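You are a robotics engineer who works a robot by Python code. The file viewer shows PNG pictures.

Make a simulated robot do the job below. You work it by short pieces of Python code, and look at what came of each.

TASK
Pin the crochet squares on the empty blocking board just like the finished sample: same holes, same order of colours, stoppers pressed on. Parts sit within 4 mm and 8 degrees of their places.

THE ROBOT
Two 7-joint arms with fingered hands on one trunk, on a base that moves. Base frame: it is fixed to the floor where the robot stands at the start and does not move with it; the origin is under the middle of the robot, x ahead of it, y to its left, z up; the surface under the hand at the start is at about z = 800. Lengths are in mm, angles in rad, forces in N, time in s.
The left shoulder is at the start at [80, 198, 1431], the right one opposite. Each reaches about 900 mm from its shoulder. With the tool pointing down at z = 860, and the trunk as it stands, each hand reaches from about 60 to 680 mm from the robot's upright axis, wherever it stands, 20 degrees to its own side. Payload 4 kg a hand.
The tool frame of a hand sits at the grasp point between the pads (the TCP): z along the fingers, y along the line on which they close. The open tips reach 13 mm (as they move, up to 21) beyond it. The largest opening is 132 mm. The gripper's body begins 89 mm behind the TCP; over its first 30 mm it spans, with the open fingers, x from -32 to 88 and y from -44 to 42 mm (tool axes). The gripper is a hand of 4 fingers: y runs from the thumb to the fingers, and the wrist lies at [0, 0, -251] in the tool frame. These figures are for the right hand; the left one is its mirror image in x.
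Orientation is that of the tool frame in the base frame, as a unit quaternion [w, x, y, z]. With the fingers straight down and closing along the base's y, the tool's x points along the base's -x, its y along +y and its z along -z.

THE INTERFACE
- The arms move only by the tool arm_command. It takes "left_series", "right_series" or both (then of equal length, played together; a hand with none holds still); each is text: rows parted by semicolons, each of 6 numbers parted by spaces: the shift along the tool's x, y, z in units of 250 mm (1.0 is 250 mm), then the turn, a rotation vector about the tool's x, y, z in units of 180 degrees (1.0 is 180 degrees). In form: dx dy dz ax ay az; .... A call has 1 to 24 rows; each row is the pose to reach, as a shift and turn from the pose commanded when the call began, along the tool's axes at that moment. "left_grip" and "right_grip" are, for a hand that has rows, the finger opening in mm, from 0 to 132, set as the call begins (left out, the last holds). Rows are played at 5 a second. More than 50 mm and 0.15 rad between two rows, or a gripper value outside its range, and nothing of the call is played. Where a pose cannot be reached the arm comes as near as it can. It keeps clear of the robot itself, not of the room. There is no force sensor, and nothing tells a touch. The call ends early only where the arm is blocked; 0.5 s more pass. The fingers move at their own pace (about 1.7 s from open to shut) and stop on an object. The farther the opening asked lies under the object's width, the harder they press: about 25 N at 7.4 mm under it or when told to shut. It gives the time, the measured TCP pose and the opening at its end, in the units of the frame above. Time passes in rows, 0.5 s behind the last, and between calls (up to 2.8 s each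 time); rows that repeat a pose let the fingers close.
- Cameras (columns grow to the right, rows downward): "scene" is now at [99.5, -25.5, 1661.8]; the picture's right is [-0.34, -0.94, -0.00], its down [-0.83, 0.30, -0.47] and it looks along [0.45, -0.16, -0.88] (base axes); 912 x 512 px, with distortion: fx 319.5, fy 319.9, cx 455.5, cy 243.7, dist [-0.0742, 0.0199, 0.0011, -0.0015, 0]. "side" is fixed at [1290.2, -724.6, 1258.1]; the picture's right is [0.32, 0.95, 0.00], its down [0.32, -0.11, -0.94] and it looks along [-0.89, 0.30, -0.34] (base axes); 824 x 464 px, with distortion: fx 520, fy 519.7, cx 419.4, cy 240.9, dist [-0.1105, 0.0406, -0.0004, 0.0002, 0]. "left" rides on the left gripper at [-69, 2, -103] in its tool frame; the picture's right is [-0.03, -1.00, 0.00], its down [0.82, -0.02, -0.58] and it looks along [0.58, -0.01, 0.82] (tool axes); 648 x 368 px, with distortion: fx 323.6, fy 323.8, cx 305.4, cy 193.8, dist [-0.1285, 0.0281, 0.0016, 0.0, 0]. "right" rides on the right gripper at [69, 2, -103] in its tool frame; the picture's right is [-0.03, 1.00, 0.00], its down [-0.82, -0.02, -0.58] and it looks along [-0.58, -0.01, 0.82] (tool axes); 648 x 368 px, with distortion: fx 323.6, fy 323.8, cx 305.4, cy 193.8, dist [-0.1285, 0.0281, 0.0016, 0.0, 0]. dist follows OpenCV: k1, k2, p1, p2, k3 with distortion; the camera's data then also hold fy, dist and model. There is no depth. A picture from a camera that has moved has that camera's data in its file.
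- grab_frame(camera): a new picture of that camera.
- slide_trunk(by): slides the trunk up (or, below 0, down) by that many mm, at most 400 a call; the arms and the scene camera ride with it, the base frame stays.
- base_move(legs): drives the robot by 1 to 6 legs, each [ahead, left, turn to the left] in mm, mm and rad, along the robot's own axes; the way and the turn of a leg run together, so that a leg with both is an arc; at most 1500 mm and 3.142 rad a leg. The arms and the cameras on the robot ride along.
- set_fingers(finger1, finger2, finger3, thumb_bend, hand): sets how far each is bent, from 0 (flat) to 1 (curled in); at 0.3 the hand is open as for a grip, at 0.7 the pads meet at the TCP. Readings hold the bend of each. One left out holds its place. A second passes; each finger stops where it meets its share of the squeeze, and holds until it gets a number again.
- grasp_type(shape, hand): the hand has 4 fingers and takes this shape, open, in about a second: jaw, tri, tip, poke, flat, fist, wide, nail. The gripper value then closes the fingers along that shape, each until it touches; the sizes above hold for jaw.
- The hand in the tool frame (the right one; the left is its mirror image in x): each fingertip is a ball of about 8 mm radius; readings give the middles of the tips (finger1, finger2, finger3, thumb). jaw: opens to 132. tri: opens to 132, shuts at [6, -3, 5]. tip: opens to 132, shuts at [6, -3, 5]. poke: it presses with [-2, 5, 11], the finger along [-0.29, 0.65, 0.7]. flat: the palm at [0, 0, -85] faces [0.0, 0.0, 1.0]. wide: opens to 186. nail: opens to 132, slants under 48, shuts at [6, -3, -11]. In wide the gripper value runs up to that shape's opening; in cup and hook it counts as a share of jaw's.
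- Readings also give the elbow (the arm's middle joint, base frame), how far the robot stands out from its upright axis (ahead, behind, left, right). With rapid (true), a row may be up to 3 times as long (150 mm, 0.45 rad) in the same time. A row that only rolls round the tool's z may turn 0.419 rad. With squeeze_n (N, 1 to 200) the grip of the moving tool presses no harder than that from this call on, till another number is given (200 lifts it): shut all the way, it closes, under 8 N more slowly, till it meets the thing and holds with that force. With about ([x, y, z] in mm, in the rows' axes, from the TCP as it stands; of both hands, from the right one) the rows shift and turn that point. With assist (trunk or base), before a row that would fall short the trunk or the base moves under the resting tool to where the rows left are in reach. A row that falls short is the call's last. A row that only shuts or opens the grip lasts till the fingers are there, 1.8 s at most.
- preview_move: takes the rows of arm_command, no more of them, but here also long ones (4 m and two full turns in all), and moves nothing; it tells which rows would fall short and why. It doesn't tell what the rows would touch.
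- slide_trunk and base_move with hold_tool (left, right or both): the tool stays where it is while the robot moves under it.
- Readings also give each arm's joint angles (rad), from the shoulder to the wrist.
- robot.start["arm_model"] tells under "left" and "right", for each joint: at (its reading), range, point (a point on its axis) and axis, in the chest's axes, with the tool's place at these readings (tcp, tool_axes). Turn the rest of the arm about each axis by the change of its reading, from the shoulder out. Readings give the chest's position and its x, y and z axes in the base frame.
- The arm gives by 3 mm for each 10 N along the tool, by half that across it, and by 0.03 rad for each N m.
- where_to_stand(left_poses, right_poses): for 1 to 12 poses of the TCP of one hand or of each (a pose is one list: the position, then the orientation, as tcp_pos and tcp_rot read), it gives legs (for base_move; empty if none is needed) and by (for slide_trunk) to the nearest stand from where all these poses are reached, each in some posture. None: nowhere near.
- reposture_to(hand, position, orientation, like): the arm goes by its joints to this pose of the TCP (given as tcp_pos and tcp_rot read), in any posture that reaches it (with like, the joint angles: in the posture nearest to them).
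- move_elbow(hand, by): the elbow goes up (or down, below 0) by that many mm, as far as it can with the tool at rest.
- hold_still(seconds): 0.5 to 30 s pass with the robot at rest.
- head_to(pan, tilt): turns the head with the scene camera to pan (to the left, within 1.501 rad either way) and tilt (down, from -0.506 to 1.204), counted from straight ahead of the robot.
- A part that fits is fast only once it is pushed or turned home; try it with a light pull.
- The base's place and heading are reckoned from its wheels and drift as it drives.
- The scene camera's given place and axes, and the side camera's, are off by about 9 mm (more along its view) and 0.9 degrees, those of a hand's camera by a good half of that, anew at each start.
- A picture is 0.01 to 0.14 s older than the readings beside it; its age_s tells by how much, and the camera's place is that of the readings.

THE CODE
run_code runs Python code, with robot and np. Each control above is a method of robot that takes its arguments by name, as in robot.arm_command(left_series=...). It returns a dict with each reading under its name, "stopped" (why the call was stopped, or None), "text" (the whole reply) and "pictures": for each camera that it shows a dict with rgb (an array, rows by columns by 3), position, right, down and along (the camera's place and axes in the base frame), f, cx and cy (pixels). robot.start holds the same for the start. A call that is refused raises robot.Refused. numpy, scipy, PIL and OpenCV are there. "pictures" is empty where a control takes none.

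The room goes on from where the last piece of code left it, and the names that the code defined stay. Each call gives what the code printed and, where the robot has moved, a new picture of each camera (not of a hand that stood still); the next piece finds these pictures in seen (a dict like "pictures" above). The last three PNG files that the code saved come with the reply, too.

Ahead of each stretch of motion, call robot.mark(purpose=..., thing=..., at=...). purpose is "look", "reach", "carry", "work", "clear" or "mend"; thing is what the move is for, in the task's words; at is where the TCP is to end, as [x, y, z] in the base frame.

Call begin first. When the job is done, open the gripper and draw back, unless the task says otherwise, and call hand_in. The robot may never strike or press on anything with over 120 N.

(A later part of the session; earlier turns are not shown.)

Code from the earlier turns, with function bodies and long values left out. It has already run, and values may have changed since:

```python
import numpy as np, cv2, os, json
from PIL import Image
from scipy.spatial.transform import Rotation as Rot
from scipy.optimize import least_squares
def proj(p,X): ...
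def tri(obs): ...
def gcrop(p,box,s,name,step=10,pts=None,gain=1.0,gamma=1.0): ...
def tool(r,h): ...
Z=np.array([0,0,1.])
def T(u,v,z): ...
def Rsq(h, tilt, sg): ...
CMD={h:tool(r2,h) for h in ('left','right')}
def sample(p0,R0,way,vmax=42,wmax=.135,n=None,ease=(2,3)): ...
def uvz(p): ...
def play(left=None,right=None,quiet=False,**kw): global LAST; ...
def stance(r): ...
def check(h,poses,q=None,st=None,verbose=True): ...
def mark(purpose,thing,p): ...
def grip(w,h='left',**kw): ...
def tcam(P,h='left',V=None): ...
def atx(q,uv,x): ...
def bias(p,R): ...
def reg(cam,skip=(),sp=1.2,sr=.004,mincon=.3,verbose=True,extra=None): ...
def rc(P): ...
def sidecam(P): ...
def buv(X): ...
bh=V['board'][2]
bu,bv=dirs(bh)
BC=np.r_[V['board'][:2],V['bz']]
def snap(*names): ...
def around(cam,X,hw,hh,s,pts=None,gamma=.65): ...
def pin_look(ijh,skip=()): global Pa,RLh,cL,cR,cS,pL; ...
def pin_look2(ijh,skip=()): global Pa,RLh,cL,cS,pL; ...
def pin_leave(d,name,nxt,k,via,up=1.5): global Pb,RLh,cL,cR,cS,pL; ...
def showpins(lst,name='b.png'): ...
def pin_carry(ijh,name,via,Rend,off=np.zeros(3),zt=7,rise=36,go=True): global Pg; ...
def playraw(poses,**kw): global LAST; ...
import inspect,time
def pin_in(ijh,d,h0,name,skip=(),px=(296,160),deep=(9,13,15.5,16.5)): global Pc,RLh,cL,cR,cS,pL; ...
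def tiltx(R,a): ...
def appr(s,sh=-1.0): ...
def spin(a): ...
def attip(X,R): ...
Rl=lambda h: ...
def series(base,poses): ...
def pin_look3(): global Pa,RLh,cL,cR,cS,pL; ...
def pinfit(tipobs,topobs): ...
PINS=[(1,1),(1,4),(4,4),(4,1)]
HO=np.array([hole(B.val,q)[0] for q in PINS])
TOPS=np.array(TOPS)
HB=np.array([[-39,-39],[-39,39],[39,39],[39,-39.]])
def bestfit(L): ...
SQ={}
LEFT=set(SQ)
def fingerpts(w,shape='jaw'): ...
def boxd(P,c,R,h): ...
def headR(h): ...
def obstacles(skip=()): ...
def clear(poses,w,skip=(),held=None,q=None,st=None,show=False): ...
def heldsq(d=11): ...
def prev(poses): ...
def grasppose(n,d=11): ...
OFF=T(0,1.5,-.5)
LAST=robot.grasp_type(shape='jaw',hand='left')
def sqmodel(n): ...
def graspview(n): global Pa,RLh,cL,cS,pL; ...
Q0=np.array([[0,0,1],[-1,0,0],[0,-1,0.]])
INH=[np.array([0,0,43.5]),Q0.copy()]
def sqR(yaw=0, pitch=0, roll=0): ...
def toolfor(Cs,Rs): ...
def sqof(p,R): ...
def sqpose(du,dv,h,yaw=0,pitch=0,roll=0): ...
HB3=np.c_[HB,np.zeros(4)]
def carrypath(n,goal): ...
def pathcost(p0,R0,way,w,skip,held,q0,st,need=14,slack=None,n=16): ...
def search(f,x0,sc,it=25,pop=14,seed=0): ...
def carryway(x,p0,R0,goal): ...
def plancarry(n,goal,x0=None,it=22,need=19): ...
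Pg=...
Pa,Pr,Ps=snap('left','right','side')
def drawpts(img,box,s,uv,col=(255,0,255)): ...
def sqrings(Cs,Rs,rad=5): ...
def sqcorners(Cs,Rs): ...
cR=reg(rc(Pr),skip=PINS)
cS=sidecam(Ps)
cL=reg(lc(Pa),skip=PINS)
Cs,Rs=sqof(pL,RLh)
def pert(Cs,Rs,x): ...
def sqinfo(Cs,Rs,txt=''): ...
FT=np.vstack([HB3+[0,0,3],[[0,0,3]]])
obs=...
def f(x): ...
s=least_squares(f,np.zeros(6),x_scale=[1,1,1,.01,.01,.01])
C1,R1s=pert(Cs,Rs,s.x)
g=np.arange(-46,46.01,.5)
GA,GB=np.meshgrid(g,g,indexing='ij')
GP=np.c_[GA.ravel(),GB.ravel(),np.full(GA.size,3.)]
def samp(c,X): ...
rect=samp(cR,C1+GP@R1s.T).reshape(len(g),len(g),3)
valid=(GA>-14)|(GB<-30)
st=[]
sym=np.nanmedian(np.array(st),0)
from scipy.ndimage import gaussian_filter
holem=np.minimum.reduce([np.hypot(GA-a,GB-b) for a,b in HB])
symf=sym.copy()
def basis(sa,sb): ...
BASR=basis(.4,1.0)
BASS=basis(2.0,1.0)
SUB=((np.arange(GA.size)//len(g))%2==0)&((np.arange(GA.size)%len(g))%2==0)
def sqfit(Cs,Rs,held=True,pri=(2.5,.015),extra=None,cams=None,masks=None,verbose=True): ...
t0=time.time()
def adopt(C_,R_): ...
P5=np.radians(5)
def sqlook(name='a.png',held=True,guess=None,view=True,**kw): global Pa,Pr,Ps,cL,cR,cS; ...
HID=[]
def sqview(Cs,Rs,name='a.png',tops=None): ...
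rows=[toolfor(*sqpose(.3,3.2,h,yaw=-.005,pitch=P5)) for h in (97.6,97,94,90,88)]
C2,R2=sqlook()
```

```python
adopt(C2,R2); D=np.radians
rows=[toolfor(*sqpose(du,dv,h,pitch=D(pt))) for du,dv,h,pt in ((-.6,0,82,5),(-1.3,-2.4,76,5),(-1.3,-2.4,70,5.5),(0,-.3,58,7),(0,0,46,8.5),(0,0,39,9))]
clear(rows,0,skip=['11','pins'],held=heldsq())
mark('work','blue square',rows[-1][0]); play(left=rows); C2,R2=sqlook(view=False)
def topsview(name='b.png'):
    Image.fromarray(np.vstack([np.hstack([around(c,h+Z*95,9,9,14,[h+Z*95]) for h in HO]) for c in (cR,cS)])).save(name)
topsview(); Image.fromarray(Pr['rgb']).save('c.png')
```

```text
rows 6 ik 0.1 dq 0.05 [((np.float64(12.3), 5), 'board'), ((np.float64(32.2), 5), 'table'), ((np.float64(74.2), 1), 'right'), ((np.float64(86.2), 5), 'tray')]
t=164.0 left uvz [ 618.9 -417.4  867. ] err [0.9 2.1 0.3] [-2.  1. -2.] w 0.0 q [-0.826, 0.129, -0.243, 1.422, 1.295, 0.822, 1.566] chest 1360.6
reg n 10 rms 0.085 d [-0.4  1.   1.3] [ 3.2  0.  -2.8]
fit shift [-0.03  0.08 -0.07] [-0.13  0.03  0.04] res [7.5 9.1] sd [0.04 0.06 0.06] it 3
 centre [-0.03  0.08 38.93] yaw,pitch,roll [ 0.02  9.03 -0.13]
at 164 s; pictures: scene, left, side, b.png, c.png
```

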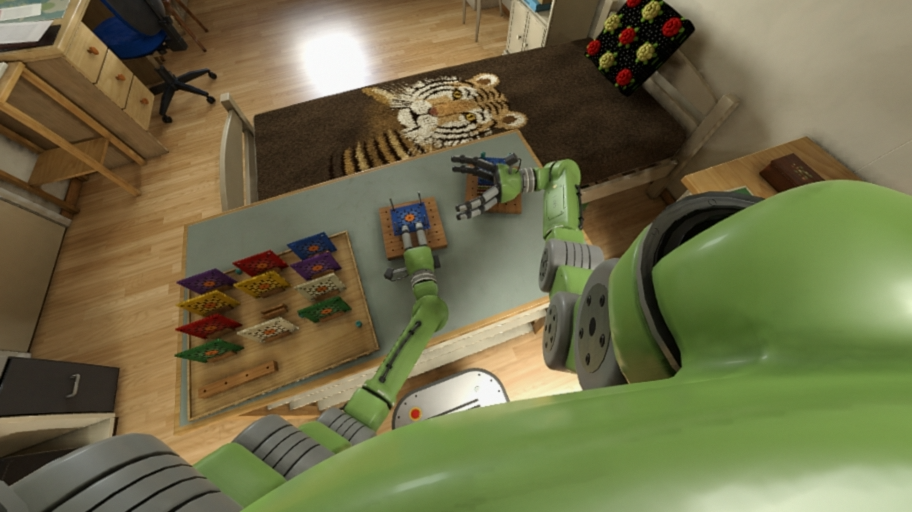

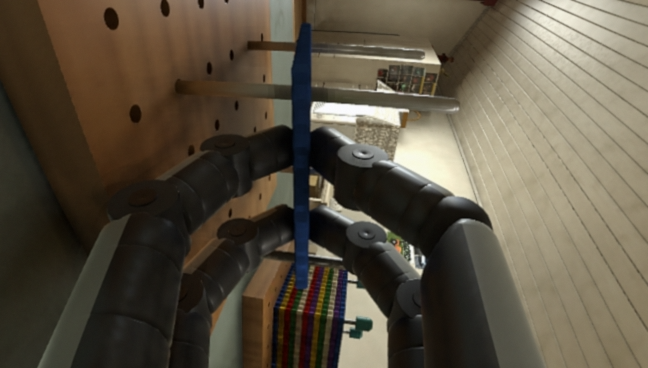

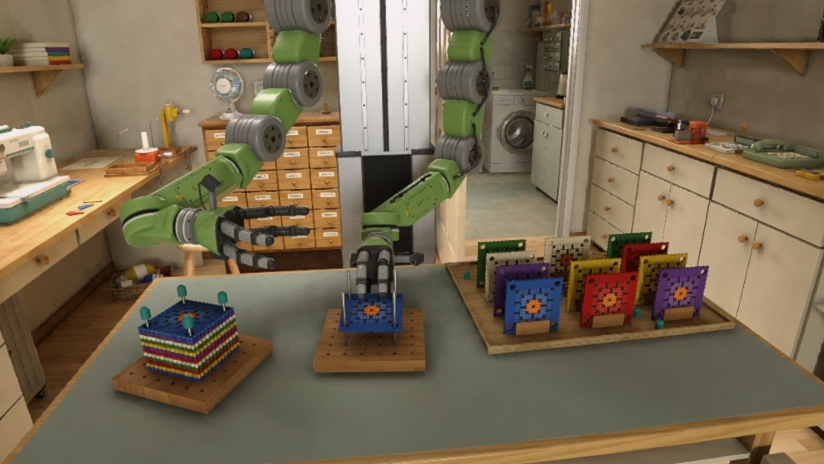

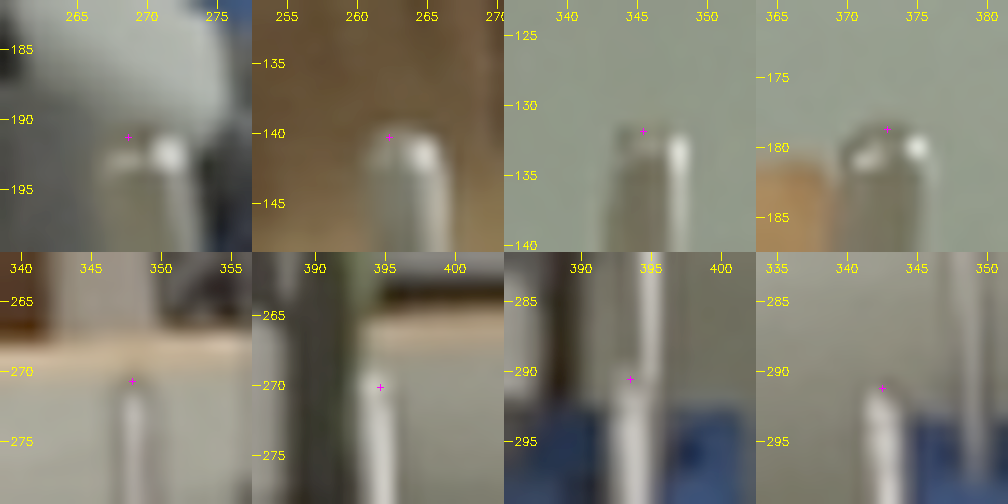

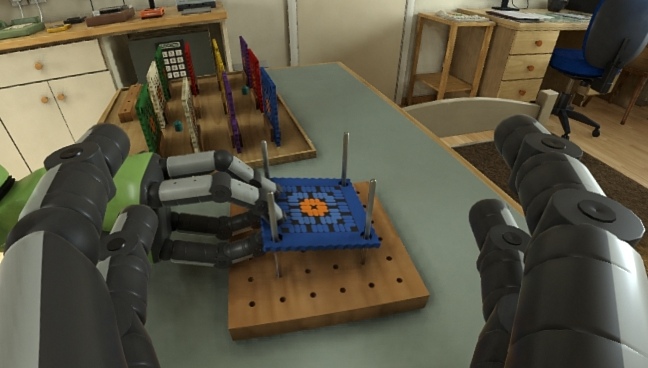

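```python
tc=tcam(Pa)
for nm,uv,x in (('DIP low',(224.5,143.5),-27),('PIP low',(134,196.5),-29),('DIP up',(363,154),-27),('DIP low far',(237,229),9),('PIP outer',(108,205),-24),('outer',(60,300),-20)):
    print(nm,atx(tc,uv,x).round(1))
gcrop(Pa,(30,110,320,368),4,'a.png',20,gamma=.5);
```

```text
DIP low [-27.   24.1 -10.9]
PIP low [-29.   38.2 -42.4]
DIP up [-27.  -17.9 -15.7]
DIP low far [ 9.  24.1 -9.5]
PIP outer [-24.   48.1 -39.4]
outer [-20.   46.6 -65.1]
at 164 s; pictures: a.png
```

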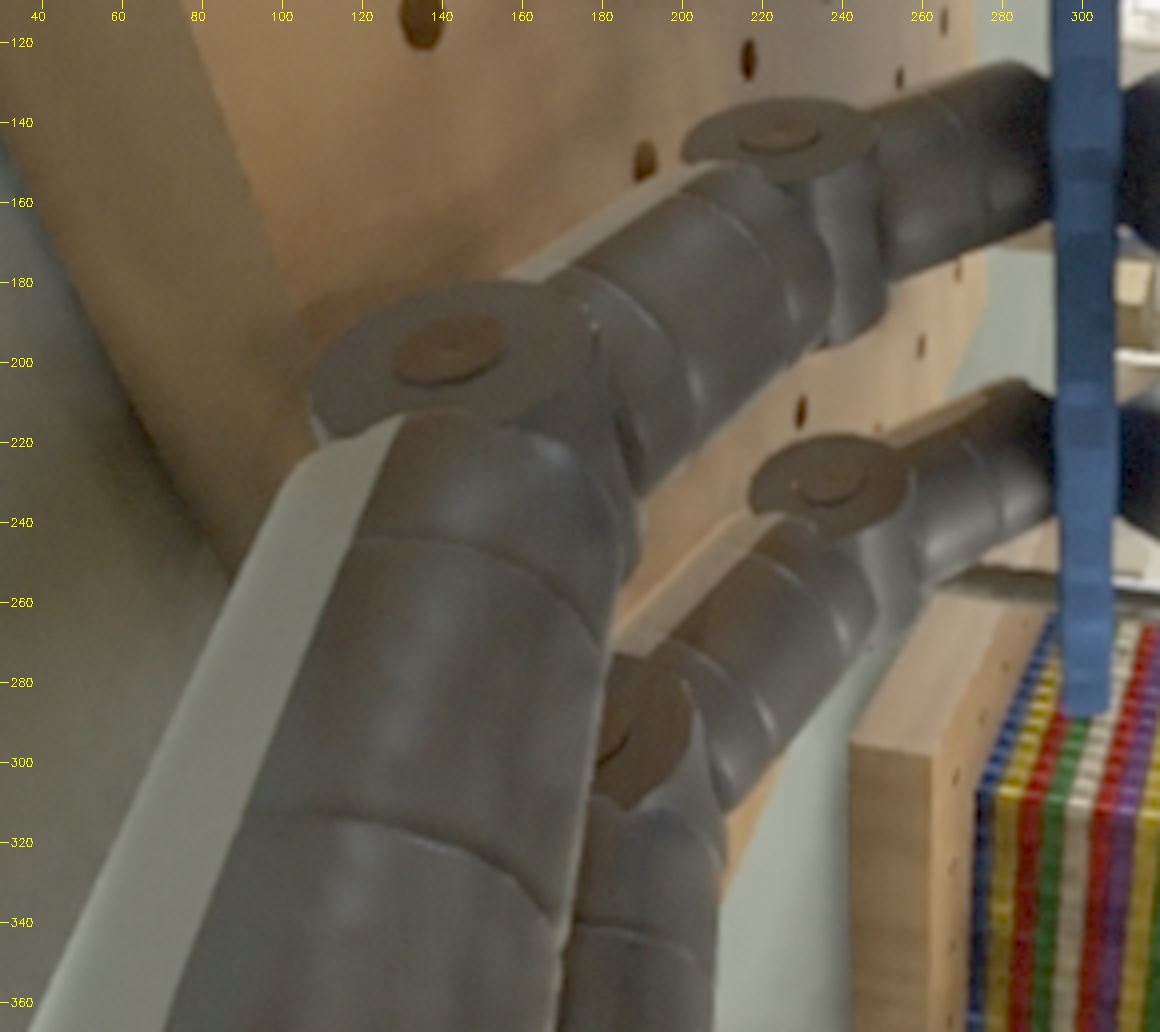

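```python
def fingerpts(w,shape='jaw'):
    y=(w+16)/2; sl=np.radians(np.interp(w,[0,26,97,132],[46,42,25,15])); out=[]
    tip=np.array([y,5.]); dip=tip+21.8*np.array([np.sin(sl),-np.cos(sl)]); mcp=np.array([33,-94.])
    d=np.linalg.norm(mcp-dip); a=(35**2-52**2+d*d)/(2*d); h=np.sqrt(max(35**2-a*a,0)); e=(mcp-dip)/d; pip=dip+a*e+h*np.array([-e[1],e[0]])*np.sign(-e[1])
    for a_,b_,r_,n in ((tip,dip,8.4,4),(dip,pip,9.8,4),(pip,mcp,11,4)):
        for f in np.linspace(0,1,n): 
            q=a_+(b_-a_)*f
            for sx in(-18,18):
                for sy in(-1,1): out.append([sx,sy*q[0],q[1],r_])
    return np.array(out)
print(fingerpts(0)[1::4][[0,3,7,11]].round(1),fingerpts(18)[1::4][[0,3,7,11]].round(1))
adopt(C2,R2)
rows=[toolfor(*sqpose(0,0,h,pitch=D(pt))) for h,pt in ((33,12),(29.5,14))]
clear(rows,11,skip=['11','pins'],held=heldsq())
mark('work','blue square',rows[-1][0]); play(left=rows)
p,R=CMD['left']; rows=[(p,R)]+[(p-bu*b+Z*z,R) for b,z in ((6,0),(20,1),(36,8))]
mark('clear','blue square',rows[-1][0]); r=play(left=rows,left_grip=11)
NST=1
C2,R2=sqlook(held=False,guess=sqpose(0,0,3),pri=(4,.03)); topsview()
```

```text
[[-18.    8.    5.    8.4]
 [-18.   23.7 -10.1   8.4]
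 [-18.   37.7 -42.2   9.8]
 [-18.   33.  -94.   11. ]] [[-18.   17.    5.    8.4]
 [-18.   31.9 -10.9   8.4]
 [-18.   44.9 -43.4   9.8]
 [-18.   33.  -94.   11. ]]
rows 2 ik 0.0 dq 0.12 [((np.float64(2.0), 1), 'board'), ((np.float64(19.2), 1), 'table'), ((np.float64(82.3), 1), 'right'), ((np.float64(87.6), 0), 'tray')]
t=164.7 left uvz [ 618.6 -417.3  861.3] err [-0.3  2.4  0.5] [ 4. -1.  0.] w 0.0 q [-0.819, 0.117, -0.225, 1.471, 1.499, 0.806, 1.374] chest 1360.6
t=166.7 left uvz [ 581.3 -414.9  868.5] err [-1.7  1.1 -0.3] [ 6.  1. -0.] w 11.4 q [-0.899, 0.024, -0.211, 1.58, 1.506, 0.904, 1.319] chest 1360.6
reg n 13 rms 0.0925 d [-0.7  0.9  1.3] [ 3.3 -0.4 -2.1]
fit shift [-2.04  0.33  0.16] [ 0.01  0.09 -0.03] res [7.1 6.8] sd [0.04 0.06 0.05] it 7
 centre [-2.04  0.33  3.16] yaw,pitch,roll [-0.03  0.09  0.01]
at 167 s; pictures: scene, left, side, a.png, b.png
```

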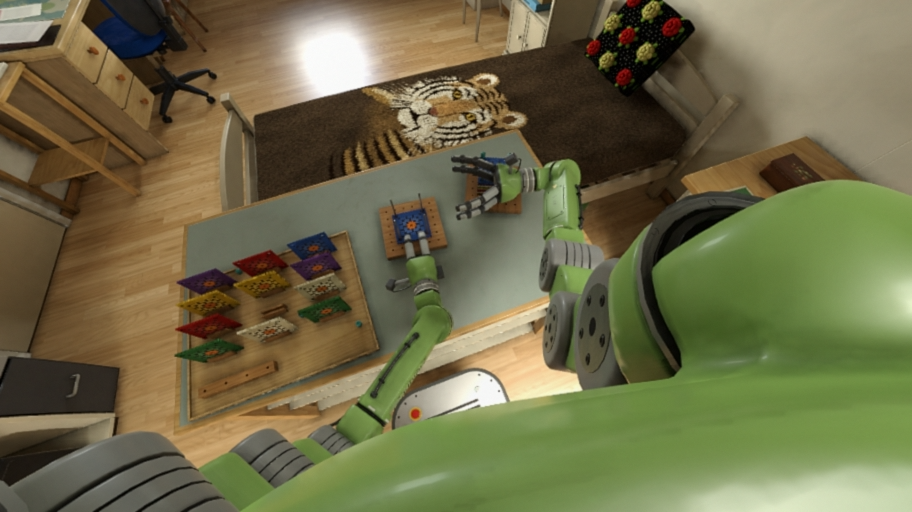

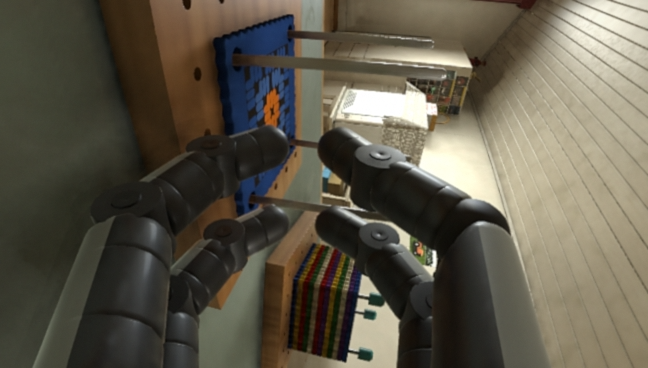

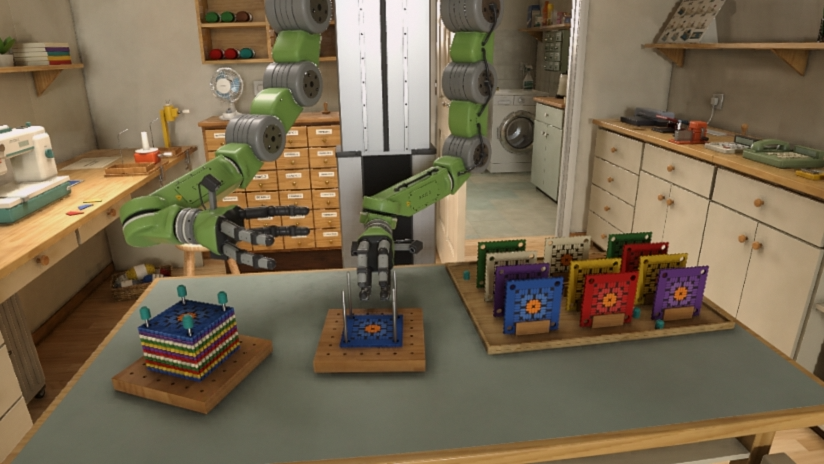

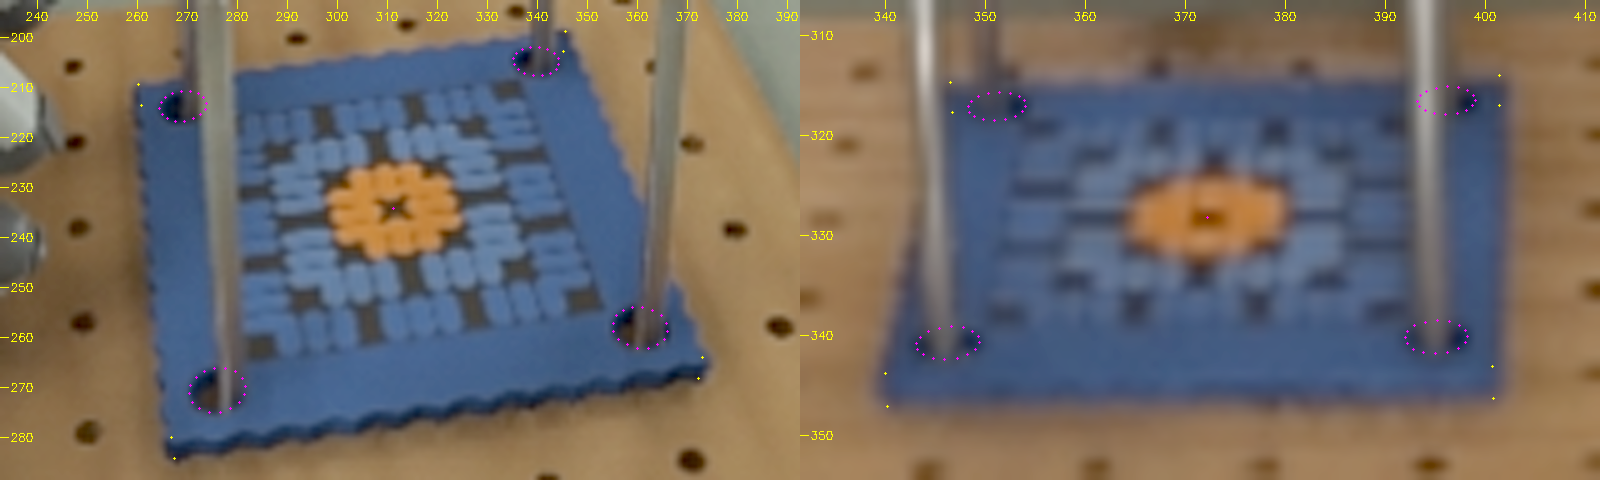

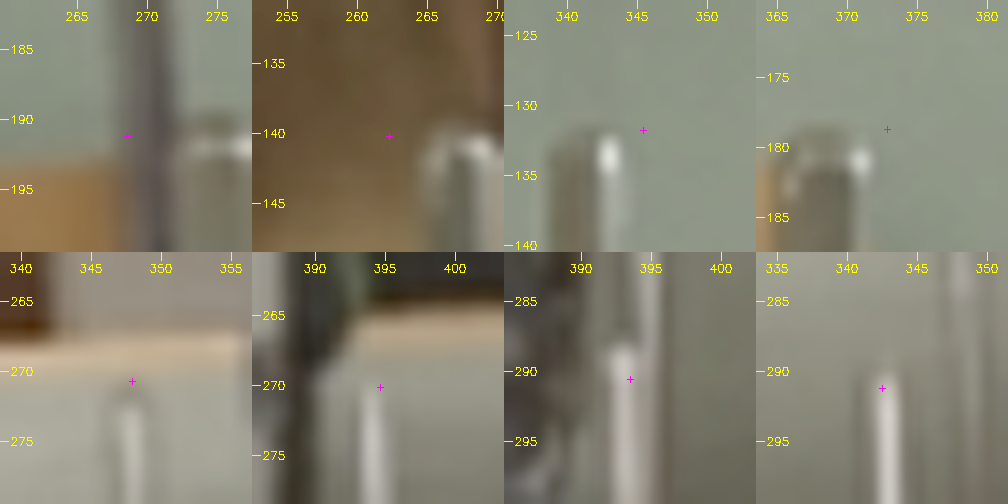

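```python
def pinleans(show=True,hmin=None,name='b.png',cams=None):
    global TOPS,LEAN
    hs=np.arange(max(66,6*NST+12) if hmin is None else hmin,92.1,1.5); gg=np.arange(-5.5,5.6,.25); out=[]
    for k,h in enumerate(HO):
        sc=np.zeros((len(gg),len(gg)))
        for c in (cams or (cR,cS)):
            im=c['rgb'].astype(np.float32); im=cv2.GaussianBlur(np.sqrt(im)*16,(0,0),.5)
            hh=hs if c is cR else hs[hs>=min(76,hs[-3])]
            ax=h+np.outer(hh,Z); d=ax.mean(0)-c['position']; side=np.cross(Z,d); side/=np.linalg.norm(side); mmpx=np.linalg.norm(d)/c['f']
            off=np.arange(-9,9.01,.125); f=(hh+14)/109.
            def prof(dl):
                X=ax[None]+(off[:,None]*f[None]+dl)[...,None]*side; q=dict(c); q['rgb']=im; return samp(q,X.reshape(-1,3)).reshape(len(off),len(hh),3)
            if c is cR:
                e=.55*mmpx; s_=sum(np.minimum(np.linalg.norm(prof(sg*2.25+e)-prof(sg*2.25-e),axis=2),22).mean(1) for sg in(-1,1))/22
                s_=s_*np.sqrt(np.minimum(*[np.minimum(np.linalg.norm(prof(sg*2.25+e)-prof(sg*2.25-e),axis=2),22).mean(1) for sg in(-1,1)])/22)
            else:
                c0=prof(0).mean(2); s_=np.clip(np.minimum(c0-prof(-2.9).mean(2),c0-prof(2.9).mean(2)),-5,40).mean(1)/25
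            lat=gg[:,None]*(side@bu)+gg[None]*(side@bv); sc+=np.interp(lat,off,s_)
        sc-=.5*np.maximum(np.hypot(gg[:,None],gg[None])-5,0)
        i,j=np.unravel_index(sc.argmax(),sc.shape); out.append((gg[i],gg[j]))
    LEAN=np.array(out); TOPS=HO+LEAN@np.array([bu,bv])+Z*95; print('leans',LEAN.tolist())
    if show: Image.fromarray(np.vstack([np.hstack([around(c,h+Z*92,hw,hw,168//(2*hw)*1+(5 if hw==12 else 7),[t,h+(t-h)*.88]) for h,t in zip(HO,TOPS)]) for c,hw in ((cR,12),(cS,12))])).save(name)
    return LEAN
def reachway(x,p0,R0,goal):
    pg,Rg=goal; u0,v0,_=uvz(p0); ug,vg,_=uvz(pg)
    return [(p0-bu*max(x[0],0)+Z*x[1]+bv*x[2],Rsq(bh,x[3],-1)),(T(x[4],x[5],x[6]),Rsq(-.25+x[8],x[7],-1)),(T(ug+x[9],vg+x[10],x[11]),Rsq(-.19,max(x[12],0),-1)),(pg+Z*max(x[13],22),Rg),(pg,Rg)]
def planreach(n,start=None,w=20,it=20,need=19,x0=None,q0=None):
    p0,R0=start or CMD['left']; pg,Rg=grasppose(n); goal=(pg-OFF,Rg); ug,vg,_=uvz(pg); st=stance(LAST); q0=LAST['left_joint angles'] if q0 is None else q0
    if x0 is None: x0=[20,50,25,1.15,min(ug,560)-10,(vg-416)/2,975,.65,0,-10,-50,960,.15,30]
    f=lambda x:pathcost(p0,R0,reachway(x,p0,R0,goal),w,[],None,q0,st,need=need)
    c,x=search(f,x0,[8,10,10,.06,15,25,10,.1,.06,10,15,8,.06,5],it=it); print('cost',round(c,1),x.round(2).tolist())
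    return sample(p0,R0,reachway(x,p0,R0,goal),vmax=44,wmax=.14,ease=(1.5 if start else 2,4))
pinleans()
ps=planreach('12'); o=clear(ps,20); print(prev(ps)); print([uvz(p).round(0).tolist() for p,R in ps])
```

```text
leans [[4.75, 0.0], [4.5, -0.75], [-5.0, -0.5], [-4.25, -0.75]]
cost 12.3 [23.44, 45.52, 79.44, 1.03, 572.7, -250.71, 953.07, 0.75, -0.03, -13.72, -53.46, 938.78, 0.17, 22.09]
rows 13 ik 0.1 dq 0.38 [((np.float64(6.1), 11), 'sq12'), ((np.float64(17.6), 12), 'sq13'), ((np.float64(19.0), 0), 'pin14'), ((np.float64(23.5), 5), 'sq01')]
True
[[580.0, -399.0, 879.0], [575.0, -364.0, 898.0], [571.0, -328.0, 916.0], [570.0, -292.0, 934.0], [573.0, -253.0, 945.0], [576.0, -213.0, 948.0], [579.0, -173.0, 947.0], [582.0, -133.0, 944.0], [586.0, -93.0, 940.0], [591.0, -54.0, 933.0], [597.0, -26.0, 923.0], [601.0, -14.0, 908.0], [601.0, -12.0, 898.0]]
at 167 s; pictures: scene, side, b.png
```

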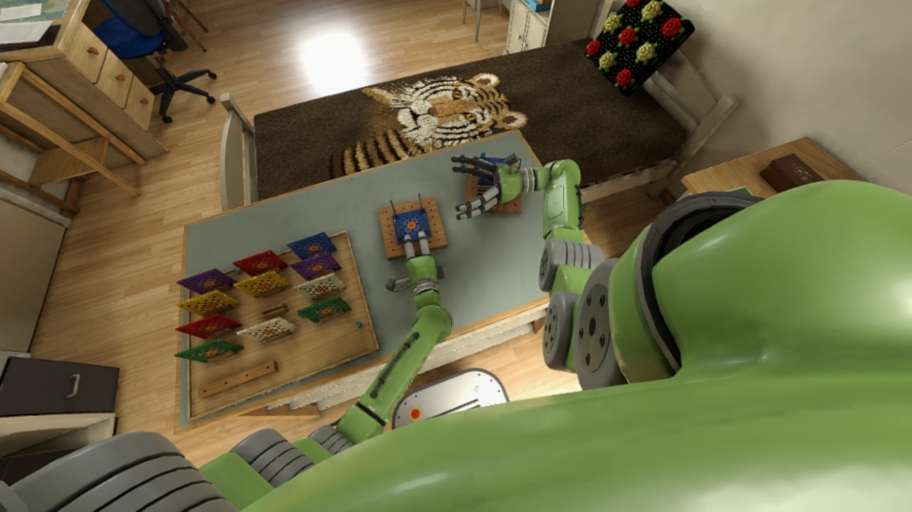

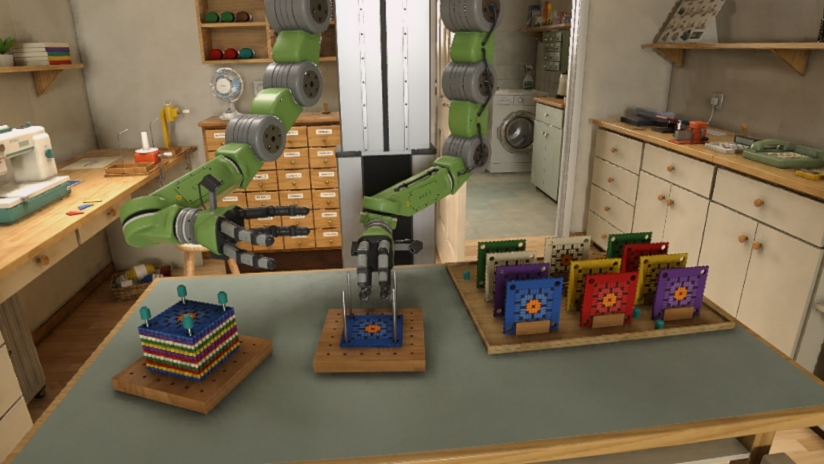

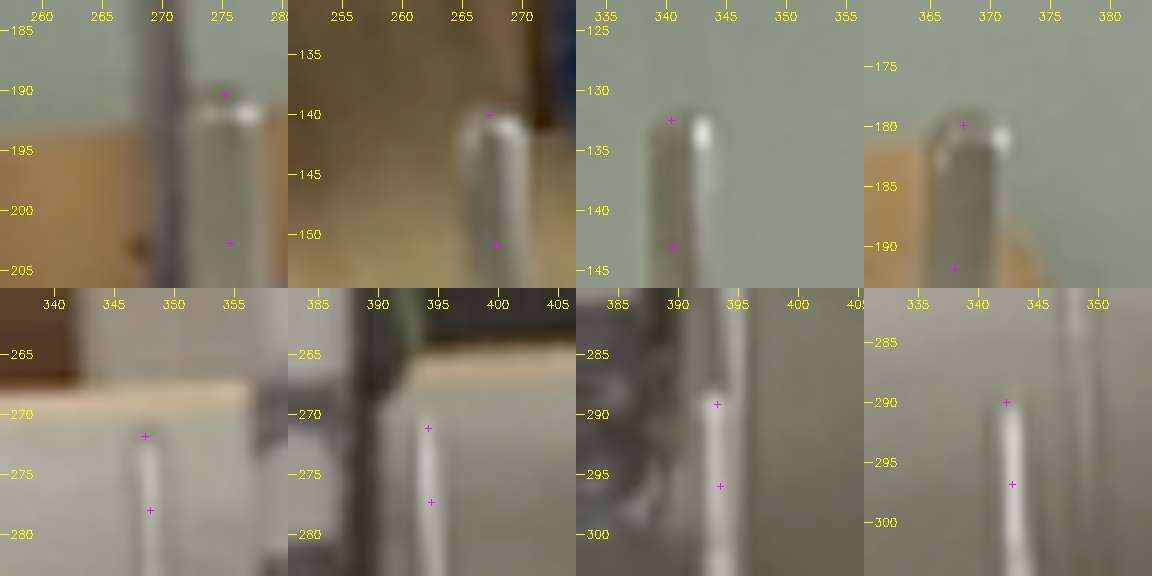

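```python
def edgepos(P,rows=((95,115),(188,202),(255,275))):
    im=cv2.GaussianBlur(P['rgb'].astype(np.float32),(0,0),.8); out=[]
    for (a,b),wd in zip(rows,(18,14,12)):
        pr=im[a:b].mean(0); gr=np.r_[0,np.linalg.norm(pr[2:]-pr[:-2],axis=1),0]; xs=np.arange(285,325); 
        sc=[max(min(gr[x-w_//2],gr[x+w_-w_//2]) for w_ in range(wd-2,wd+3)) for x in xs]; out.append(int(xs[np.argmax(sc)]))
    return out
def fetch(n,name,goal,ps=None):
    global Pg,PSC
    if ps is not None:
        clear(ps,24); assert prev(ps)
        mark('reach',name,ps[-1][0]); play(left=ps,left_grip=24,squeeze_n=18)
    Pg,=snap('left'); e=edgepos(Pg); pL,RLh=tool(LAST,'left'); print('edge at',e,'square in tool',(RLh.T@(SQ[n][0]-pL)).round(1))
    gcrop(Pg,(235,10,375,330),2,'c.png',20,gamma=.65)
    if abs(np.median(e)-304)>11: print('not centred'); return False
    PSC,xc=plancarry(n,goal); clear(PSC,0,skip=[n],held=heldsq())
    if not prev(PSC): return False
    r=grip(0,squeeze_n=18)
    mark('carry',name,goal[0]); LEFT.discard(n); r=play(left=PSC); print(r['left_fingertips'])
    return True
def farpose(L,pitch=P5):
    # square pose (du,dv,yaw) that centres the far holes on the far pins
    yaw=np.clip((L[3,0]-L[2,0])/78,-.04,.04); return L[2:,0].mean()+.4,L[2:,1].mean()-39*yaw,yaw
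def hovergoal():
    INH[0]=np.array([-2.9,1.2,42.4]); INH[1]=Q0.copy(); du,dv,yaw=farpose(LEAN); return toolfor(*sqpose(du,dv,107.5,yaw=yaw,pitch=P5))
def reachway(x,p0,R0,goal):
    pg,Rg=goal; u0,v0,_=uvz(p0); ug,vg,_=uvz(pg)
    return [(p0-bu*max(x[0],0)+Z*x[1]+bv*x[2],Rsq(bh,x[3],-1)),(T(x[4],x[5],x[6]),Rsq(-.25+x[8],x[7],-1)),(T(ug+x[9],vg+x[10],x[11]),Rsq(-.19,max(x[12],0),-1)),(pg+Z*max(x[13],32),Rg),(pg,Rg)]
X0R=[23,45,60,1.03,570,-250,958,.75,-.03,-12,-53,945,.17,32]
ps=planreach('12',w=24,x0=X0R,it=12)
if fetch('12','yellow square',hovergoal(),ps): C2,R2=sqlook()
```

```text
cost 12.4 [26.67, 39.03, 88.01, 1.01, 572.88, -266.3, 955.07, 0.78, -0.05, -3.88, -53.74, 936.11, 0.19, 31.82]
rows 13 ik 0.1 dq 0.38 [((np.float64(8.5), 11), 'sq12'), ((np.float64(15.8), 12), 'sq13'), ((np.float64(18.7), 0), 'pin14'), ((np.float64(23.5), 5), 'sq01')]
t=170.3 left uvz [598.9 -12.1 898.4] err [-2.1  0.4  0.2] [-1. -2.  2.] w 25.1 q [0.304, 0.298, 0.279, 1.349, 2.171, 2.485, -1.244] chest 1360.5
edge at [308, 305, 303] square in tool [-1.1 -2.1 43.2]
cost 13.5 [29.92, 18.57, -63.4, 996.68, 0.29, 0.01, 564.49, -189.71, 993.96, 0.68, 0.04, 31.58, 2.84, 17.67, 1.41]
rows 16 ik 0.1 dq 0.31 [((np.float64(-1.8), 0), 'tray'), ((np.float64(4.5), 15), 'pin11'), ((np.float64(6.2), 15), 'pin44'), ((np.float64(7.6), 15), 'pin41')]
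t=171.8 left uvz [600.3 -11.  898.8] err [-0.7  1.5  0.6] [-1. -4.  2.] w 2.9 q [0.304, 0.295, 0.281, 1.353, 2.171, 2.485, -1.244] chest 1360.5
t=176.1 left uvz [ 612.3 -418.3  930.8] err [-1.   1.8 -1.8] [-4.  6. -5.] w 2.2 q [-0.85, 0.047, -0.178, 1.606, 1.37, 0.869, 1.393] chest 1361.0
[[-18.5, 10.2, 5.3], [18.4, 10.2, 4.0], [18.1, -5.8, 4.2], [-17.9, -6.7, 4.1]]
reg n 13 rms 0.0675 d [-0.5  1.1  1.4] [ 3.2  0.1 -2.7]
fit shift [ 1.32 -0.82 -1.06] [-0.41 -0.97 -0.07] res [25.2 10. ] sd [0.08 0.06 0.05] it 13
 centre [ -2.9   -1.82 106.44] yaw,pitch,roll [ 0.44  4.03 -0.42]
at 176 s; pictures: scene, left, side, c.png, a.png
```

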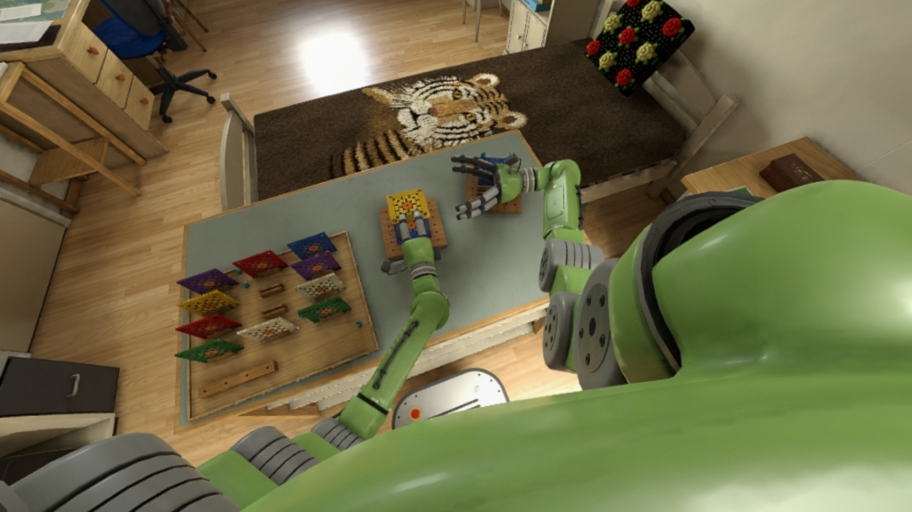

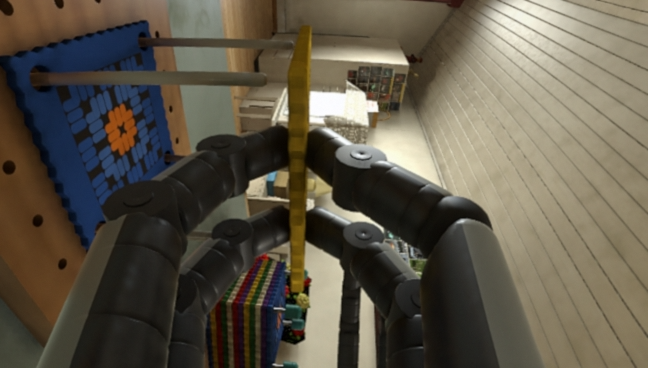

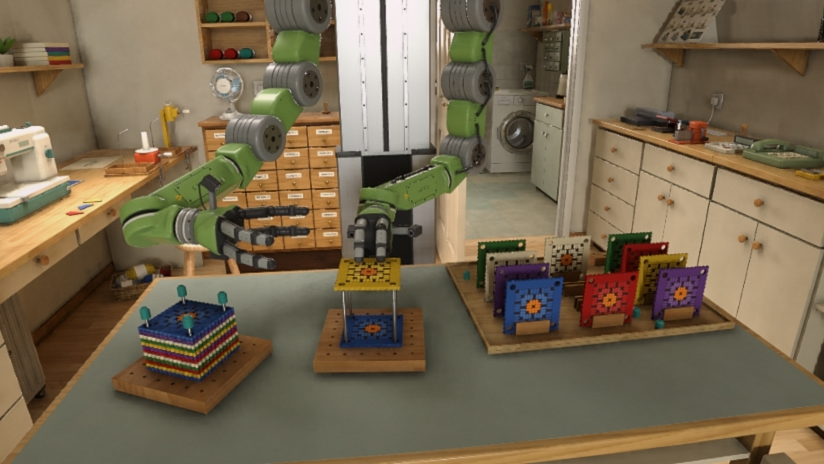

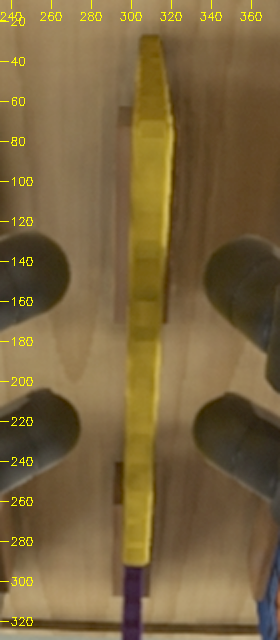

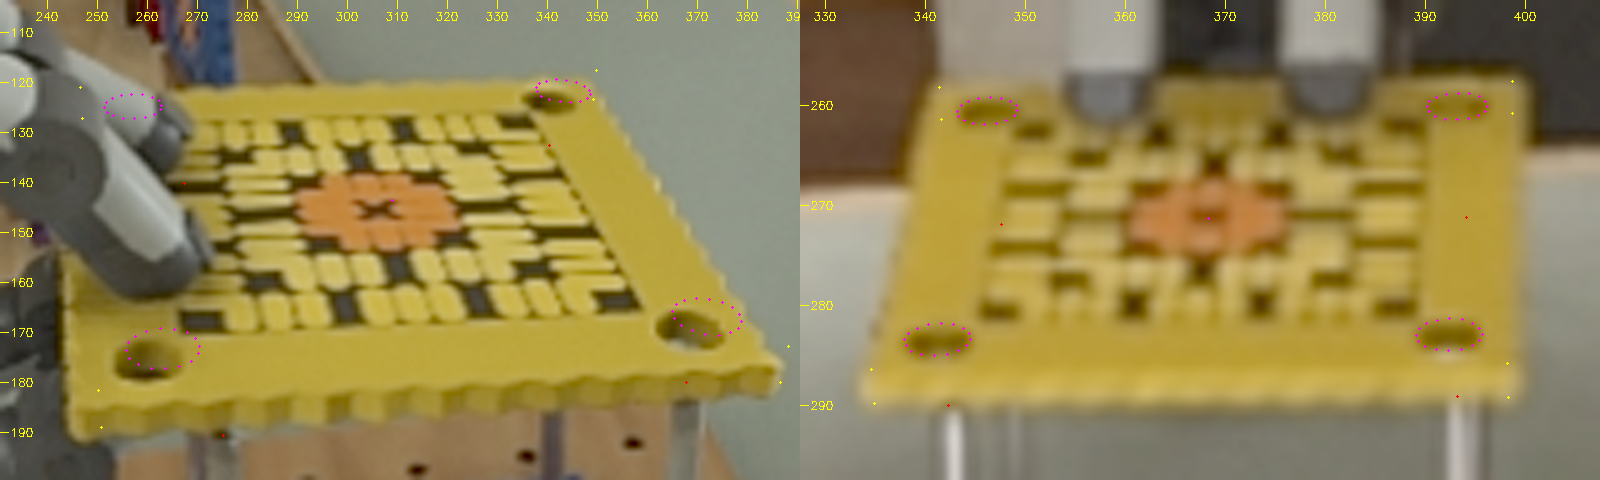

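```python
sqfit0=sqfit
def sqfit(Cs,Rs,held=True,rng=6,**kw):
    A,Bb=GA.ravel(),GB.ravel(); m=(np.abs(A)<30)&(np.abs(Bb)<30)&SUB&((A>-16)|(not held)); obs=[]
    for c,Bs in ((cR,BASR),(cS,BASS)):
        Bm=Bs[m][::2]; Pi=np.linalg.pinv(Bm); X=Cs+GP[m][::2]@Rs.T; d=Cs-c['position']; d/=np.linalg.norm(d); e1=np.cross(Z,d); e1/=np.linalg.norm(e1); e2=np.cross(d,e1); best=(1e18,)
        for a in np.arange(-rng,rng+.1,1.):
            for b in np.arange(-rng,rng+.1,1.):
                I=samp(c,X+a*e1+b*e2); e=((I-Bm@(Pi@I))**2).sum()/((I-I.mean(0))**2).sum()
                if e<best[0]: best=(e,a*e1+b*e2)
        obs.append((c,proj(c,Cs+best[1])[0]))
    C0=tri(obs)[0]; print('coarse',(headR(bh).T@(C0-Cs)).round(1))
    return sqfit0(C0,Rs,held=held,**kw)
C2,R2=sqfit(*sqof(*CMD['left'])); sqview(C2,R2,tops=TOPS)
```

```text
coarse [-1.4 -1.4 -2.1]
fit shift [ 0.06  0.15 -0.18] [-0.36 -0.57 -0.09] res [11.2 10.3] sd [0.04 0.05 0.03] it 6
 centre [ -5.59  -2.2  105.18] yaw,pitch,roll [ 0.43  4.43 -0.36]
at 176 s; pictures: a.png
```

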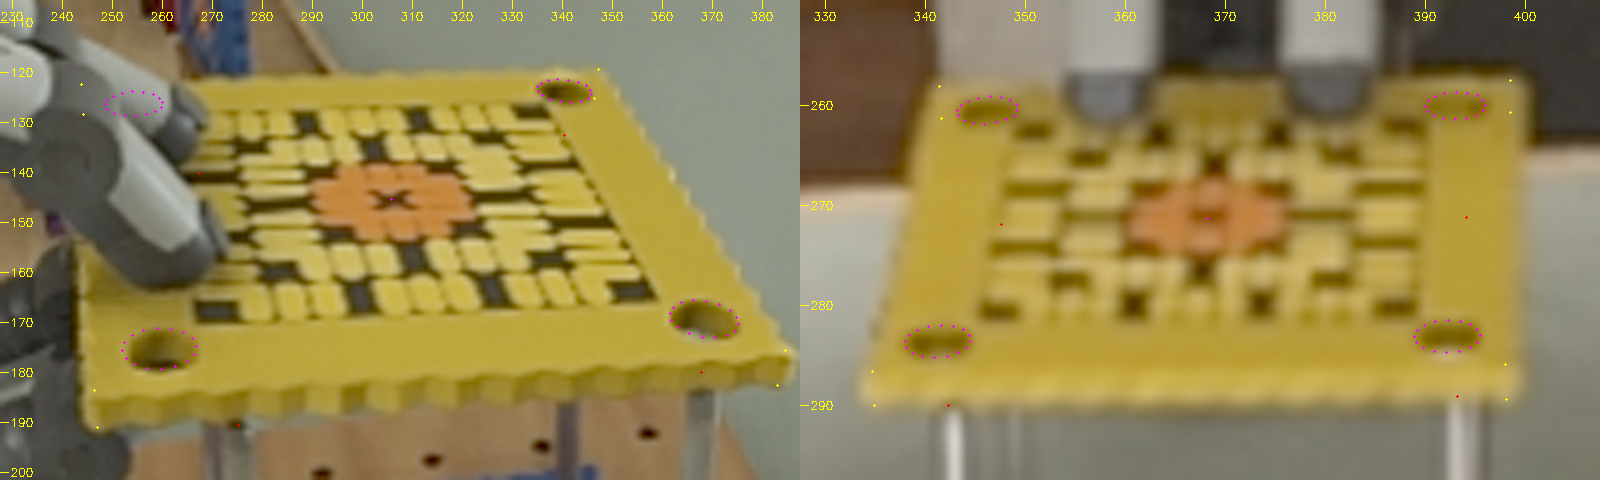

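```python
P6=D(6)
def nearpose(L):
    yaw=np.clip((L[0,0]-L[1,0])/78,-.03,.03); du=L[:2,0].mean()+.1; dv=L[:2,1].mean()+39*yaw
    return du,dv,yaw
def thread(name,C_,R_,far=None,near=None):
    adopt(C_,R_); f=far or farpose(LEAN); n=list(near or nearpose(LEAN))
    if near is None:
        # go only as far as needed: leave the near pins up to 0.8 mm off centre
        d=np.array(n[:2])-f[:2]; n[:2]=np.array(n[:2])-d*min(1,.8/max(np.linalg.norm(d),1e-6))
    print('far',np.round(f,2),'near',np.round(n,2))
    sp=lambda q,h:toolfor(*sqpose(q[0],q[1],h,yaw=q[2],pitch=P6))
    if np.hypot(n[0]-f[0],n[1]-f[1])>1.2: rows=[sp(f,105),sp(f,102),sp(f,98.3),sp(n,97.6),sp(n,96.8),sp(n,92.5),sp(n,87)]
    else: rows=[sp(f,105),sp(f,101),sp(n,97),sp(n,92),sp(n,87)]
    mark('work',name,rows[-1][0]); play(left=rows)
    return sqlook()
C2,R2=thread('yellow square',C2,R2,far=(-4.0,-.6,0))
```

```text
far [-4.  -0.6  0. ] near [ 3.93 -0.28  0.  ]
t=177.8 left uvz [ 622.8 -417.9  917.1] err [-0.3  1.2  1.6] [-1.  1.  1.] w 2.2 q [-0.826, 0.077, -0.187, 1.548, 1.372, 0.84, 1.419] chest 1361.0
reg n 13 rms 0.185 d [-0.7  0.7  1.4] [ 4.1 -0.6 -2.9]
coarse [-1.4 -0.4  2.2]
fit shift [ 0.49  0.16 -0.28] [-0.1  -0.13  0.39] res [13.3 13.7] sd [0.04 0.07 0.05] it 7
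 centre [ 3.05 -0.56 88.9 ] yaw,pitch,roll [ 0.57  5.87 -0.1 ]
at 178 s; pictures: scene, left, side, a.png
```

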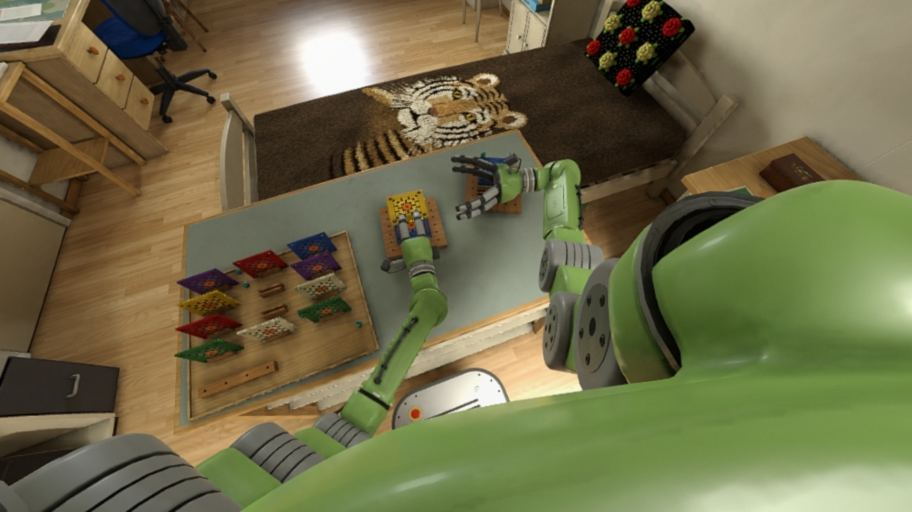

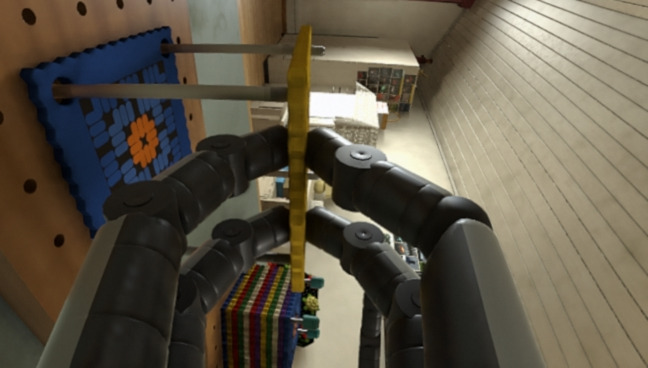

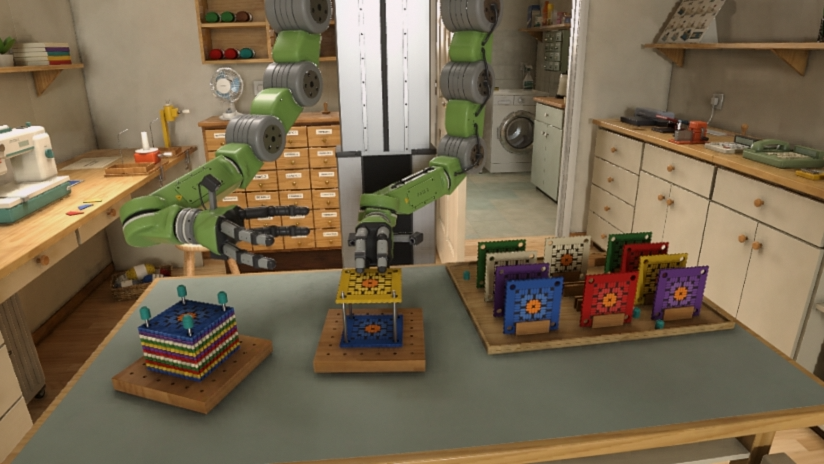

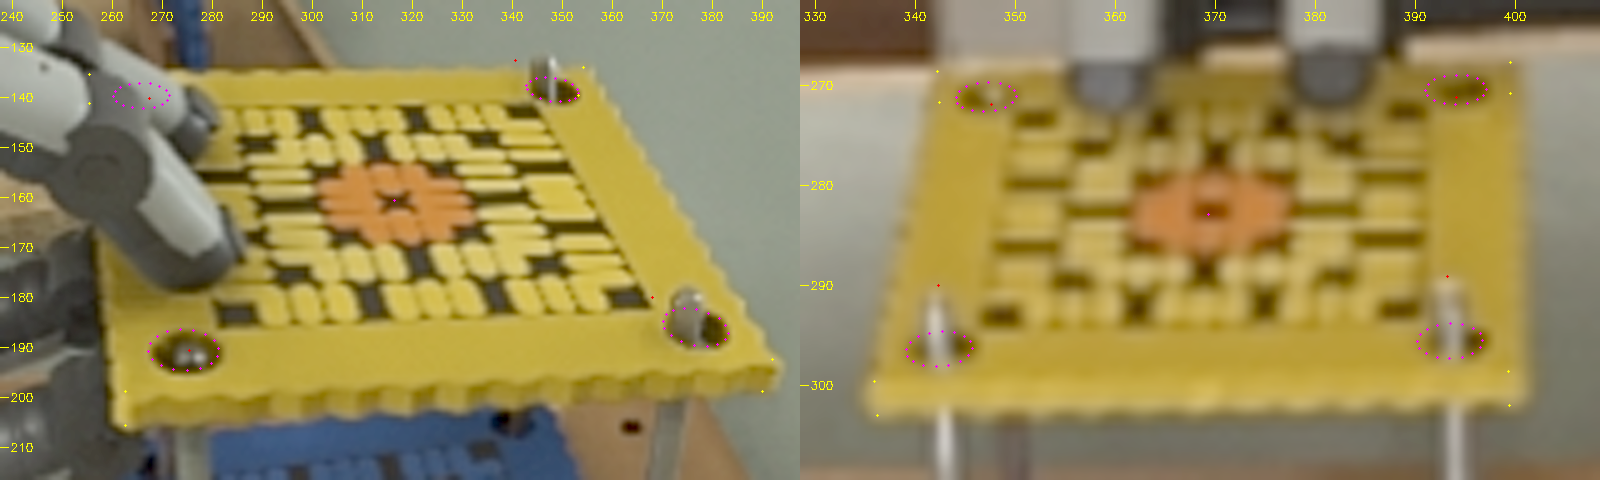

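```python
def laydown(name,C_,R_,right=(-2.2,0),du_end=.3,hrel=None,pitch=15):
    adopt(C_,R_); h0=(C_-BC)[2]; hrel=hrel or max(33,6*NST+26.5)
    n=max(3,int(np.ceil((h0-hrel)/16))+1); hs=np.linspace(h0,hrel,n+1)[1:]; rows=[]
    if right is not None:
        hs=np.r_[np.linspace(h0-6,max(h0-13,hrel+4),2),np.linspace(max(h0-13,hrel+4),hrel,max(2,n-1)+1)[1:]]
    for i,h in enumerate(hs):
        f=(i+1)/len(hs); pt=6+(pitch-6)*max(0,(f-.35)/.65); q=right if (right is not None and i<2) else (du_end,0)
        rows.append(toolfor(*sqpose(q[0],q[1],h,pitch=D(pt))))
    clear(rows,2,skip=['pins'],held=None); mark('work',name,rows[-1][0]); play(left=rows)
def letgo(name,nxt,nname):
    global NST
    p,R=CMD['left']; rows=[(p,R)]+[(p-bu*b+Z*z,R) for b,z in ((6,0),(20,1),(38,9))]
    NST+=1; q0=check('left',rows,verbose=False)[-1][2]
    ps=planreach(nxt,start=rows[-1],w=24,x0=X0R_(nxt),it=16,q0=q0); clear(rows[3:]+ps,24); assert prev(rows+ps)
    mark('clear',name,rows[-1][0]); play(left=rows,left_grip=24,quiet=True)
    return ps
def X0R_(n):
    ug,vg,_=uvz(SQ[n][0]); return [24,35,70,1.05,min(ug,575),(vg-416)/2-40,958,.75,-.03,-5,-53,940,.18,32]
def stacklook(**kw):
    C_,R_=sqlook(held=False,guess=sqpose(-1.5,0,6*NST-3),pri=(4,.03),**kw); pinleans(); return C_,R_
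laydown('yellow square',C2,R2)
Pr0,=snap('right'); cR=reg(rc(Pr0),skip=PINS); cS=sidecam(snap('side')[0]); pinleans(show=False)
ps=letgo('yellow square','13','red square')
mark('reach','red square',ps[-1][0]); play(left=ps)
stacklook();
```

```text
rows 6 ik 0.0 dq 0.07 [((np.float64(9.3), 5), 'stack'), ((np.float64(10.0), 5), 'board'), ((np.float64(29.0), 5), 'table'), ((np.float64(76.3), 0), 'right')]
t=179.5 left uvz [ 622.1 -417.3  867.4] err [0.1 0.7 1.6] [ 1. -2. -3.] w 2.1 q [-0.806, 0.096, -0.19, 1.492, 1.578, 0.796, 1.299] chest 1361.0
reg n 13 rms 1.3125 d [-1.   1.3  1.2] [ 2.2 -2.1 -2.9]
leans [[4.0, 0.25], [3.25, 0.0], [0.25, 0.25], [-0.25, -1.0]]
cost 12.4 [16.74, 42.74, 105.37, 0.95, 601.79, -256.83, 956.77, 0.75, -0.03, -10.46, -58.68, 935.07, 0.18, 29.35]
rows 14 ik 0.1 dq 0.38 [((np.float64(8.4), 12), 'sq13'), ((np.float64(15.5), 1), 'pin14'), ((np.float64(17.8), 0), 'pin11'), ((np.float64(18.1), 0), 'board')]
t=185.5 left uvz [663.2 -11.7 898. ] err [-0.5 -0.7 -0.2] [-2. -3.  3.] w 23.6 q [0.271, 0.548, 0.162, 1.11, 2.311, 2.293, -1.077] chest 1357.5
reg n 19 rms 0.595 d [1.3 1.2 1.5] [ 2.3 -0.9  1.2]
coarse [ 0.7 -1.9  0.3]
fit shift [-0.51  0.17 -0.12] [-0.01  0.01  0.72] res [12.2 10.2] sd [0.04 0.05 0.04] it 6
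 centre [-1.32 -1.76  9.2 ] yaw,pitch,roll [ 0.72  0.01 -0.01]
leans [[4.5, 0.0], [3.75, 0.0], [-5.0, 0.0], [-4.0, 0.25]]
at 186 s; pictures: scene, left, side, a.png, b.png
```

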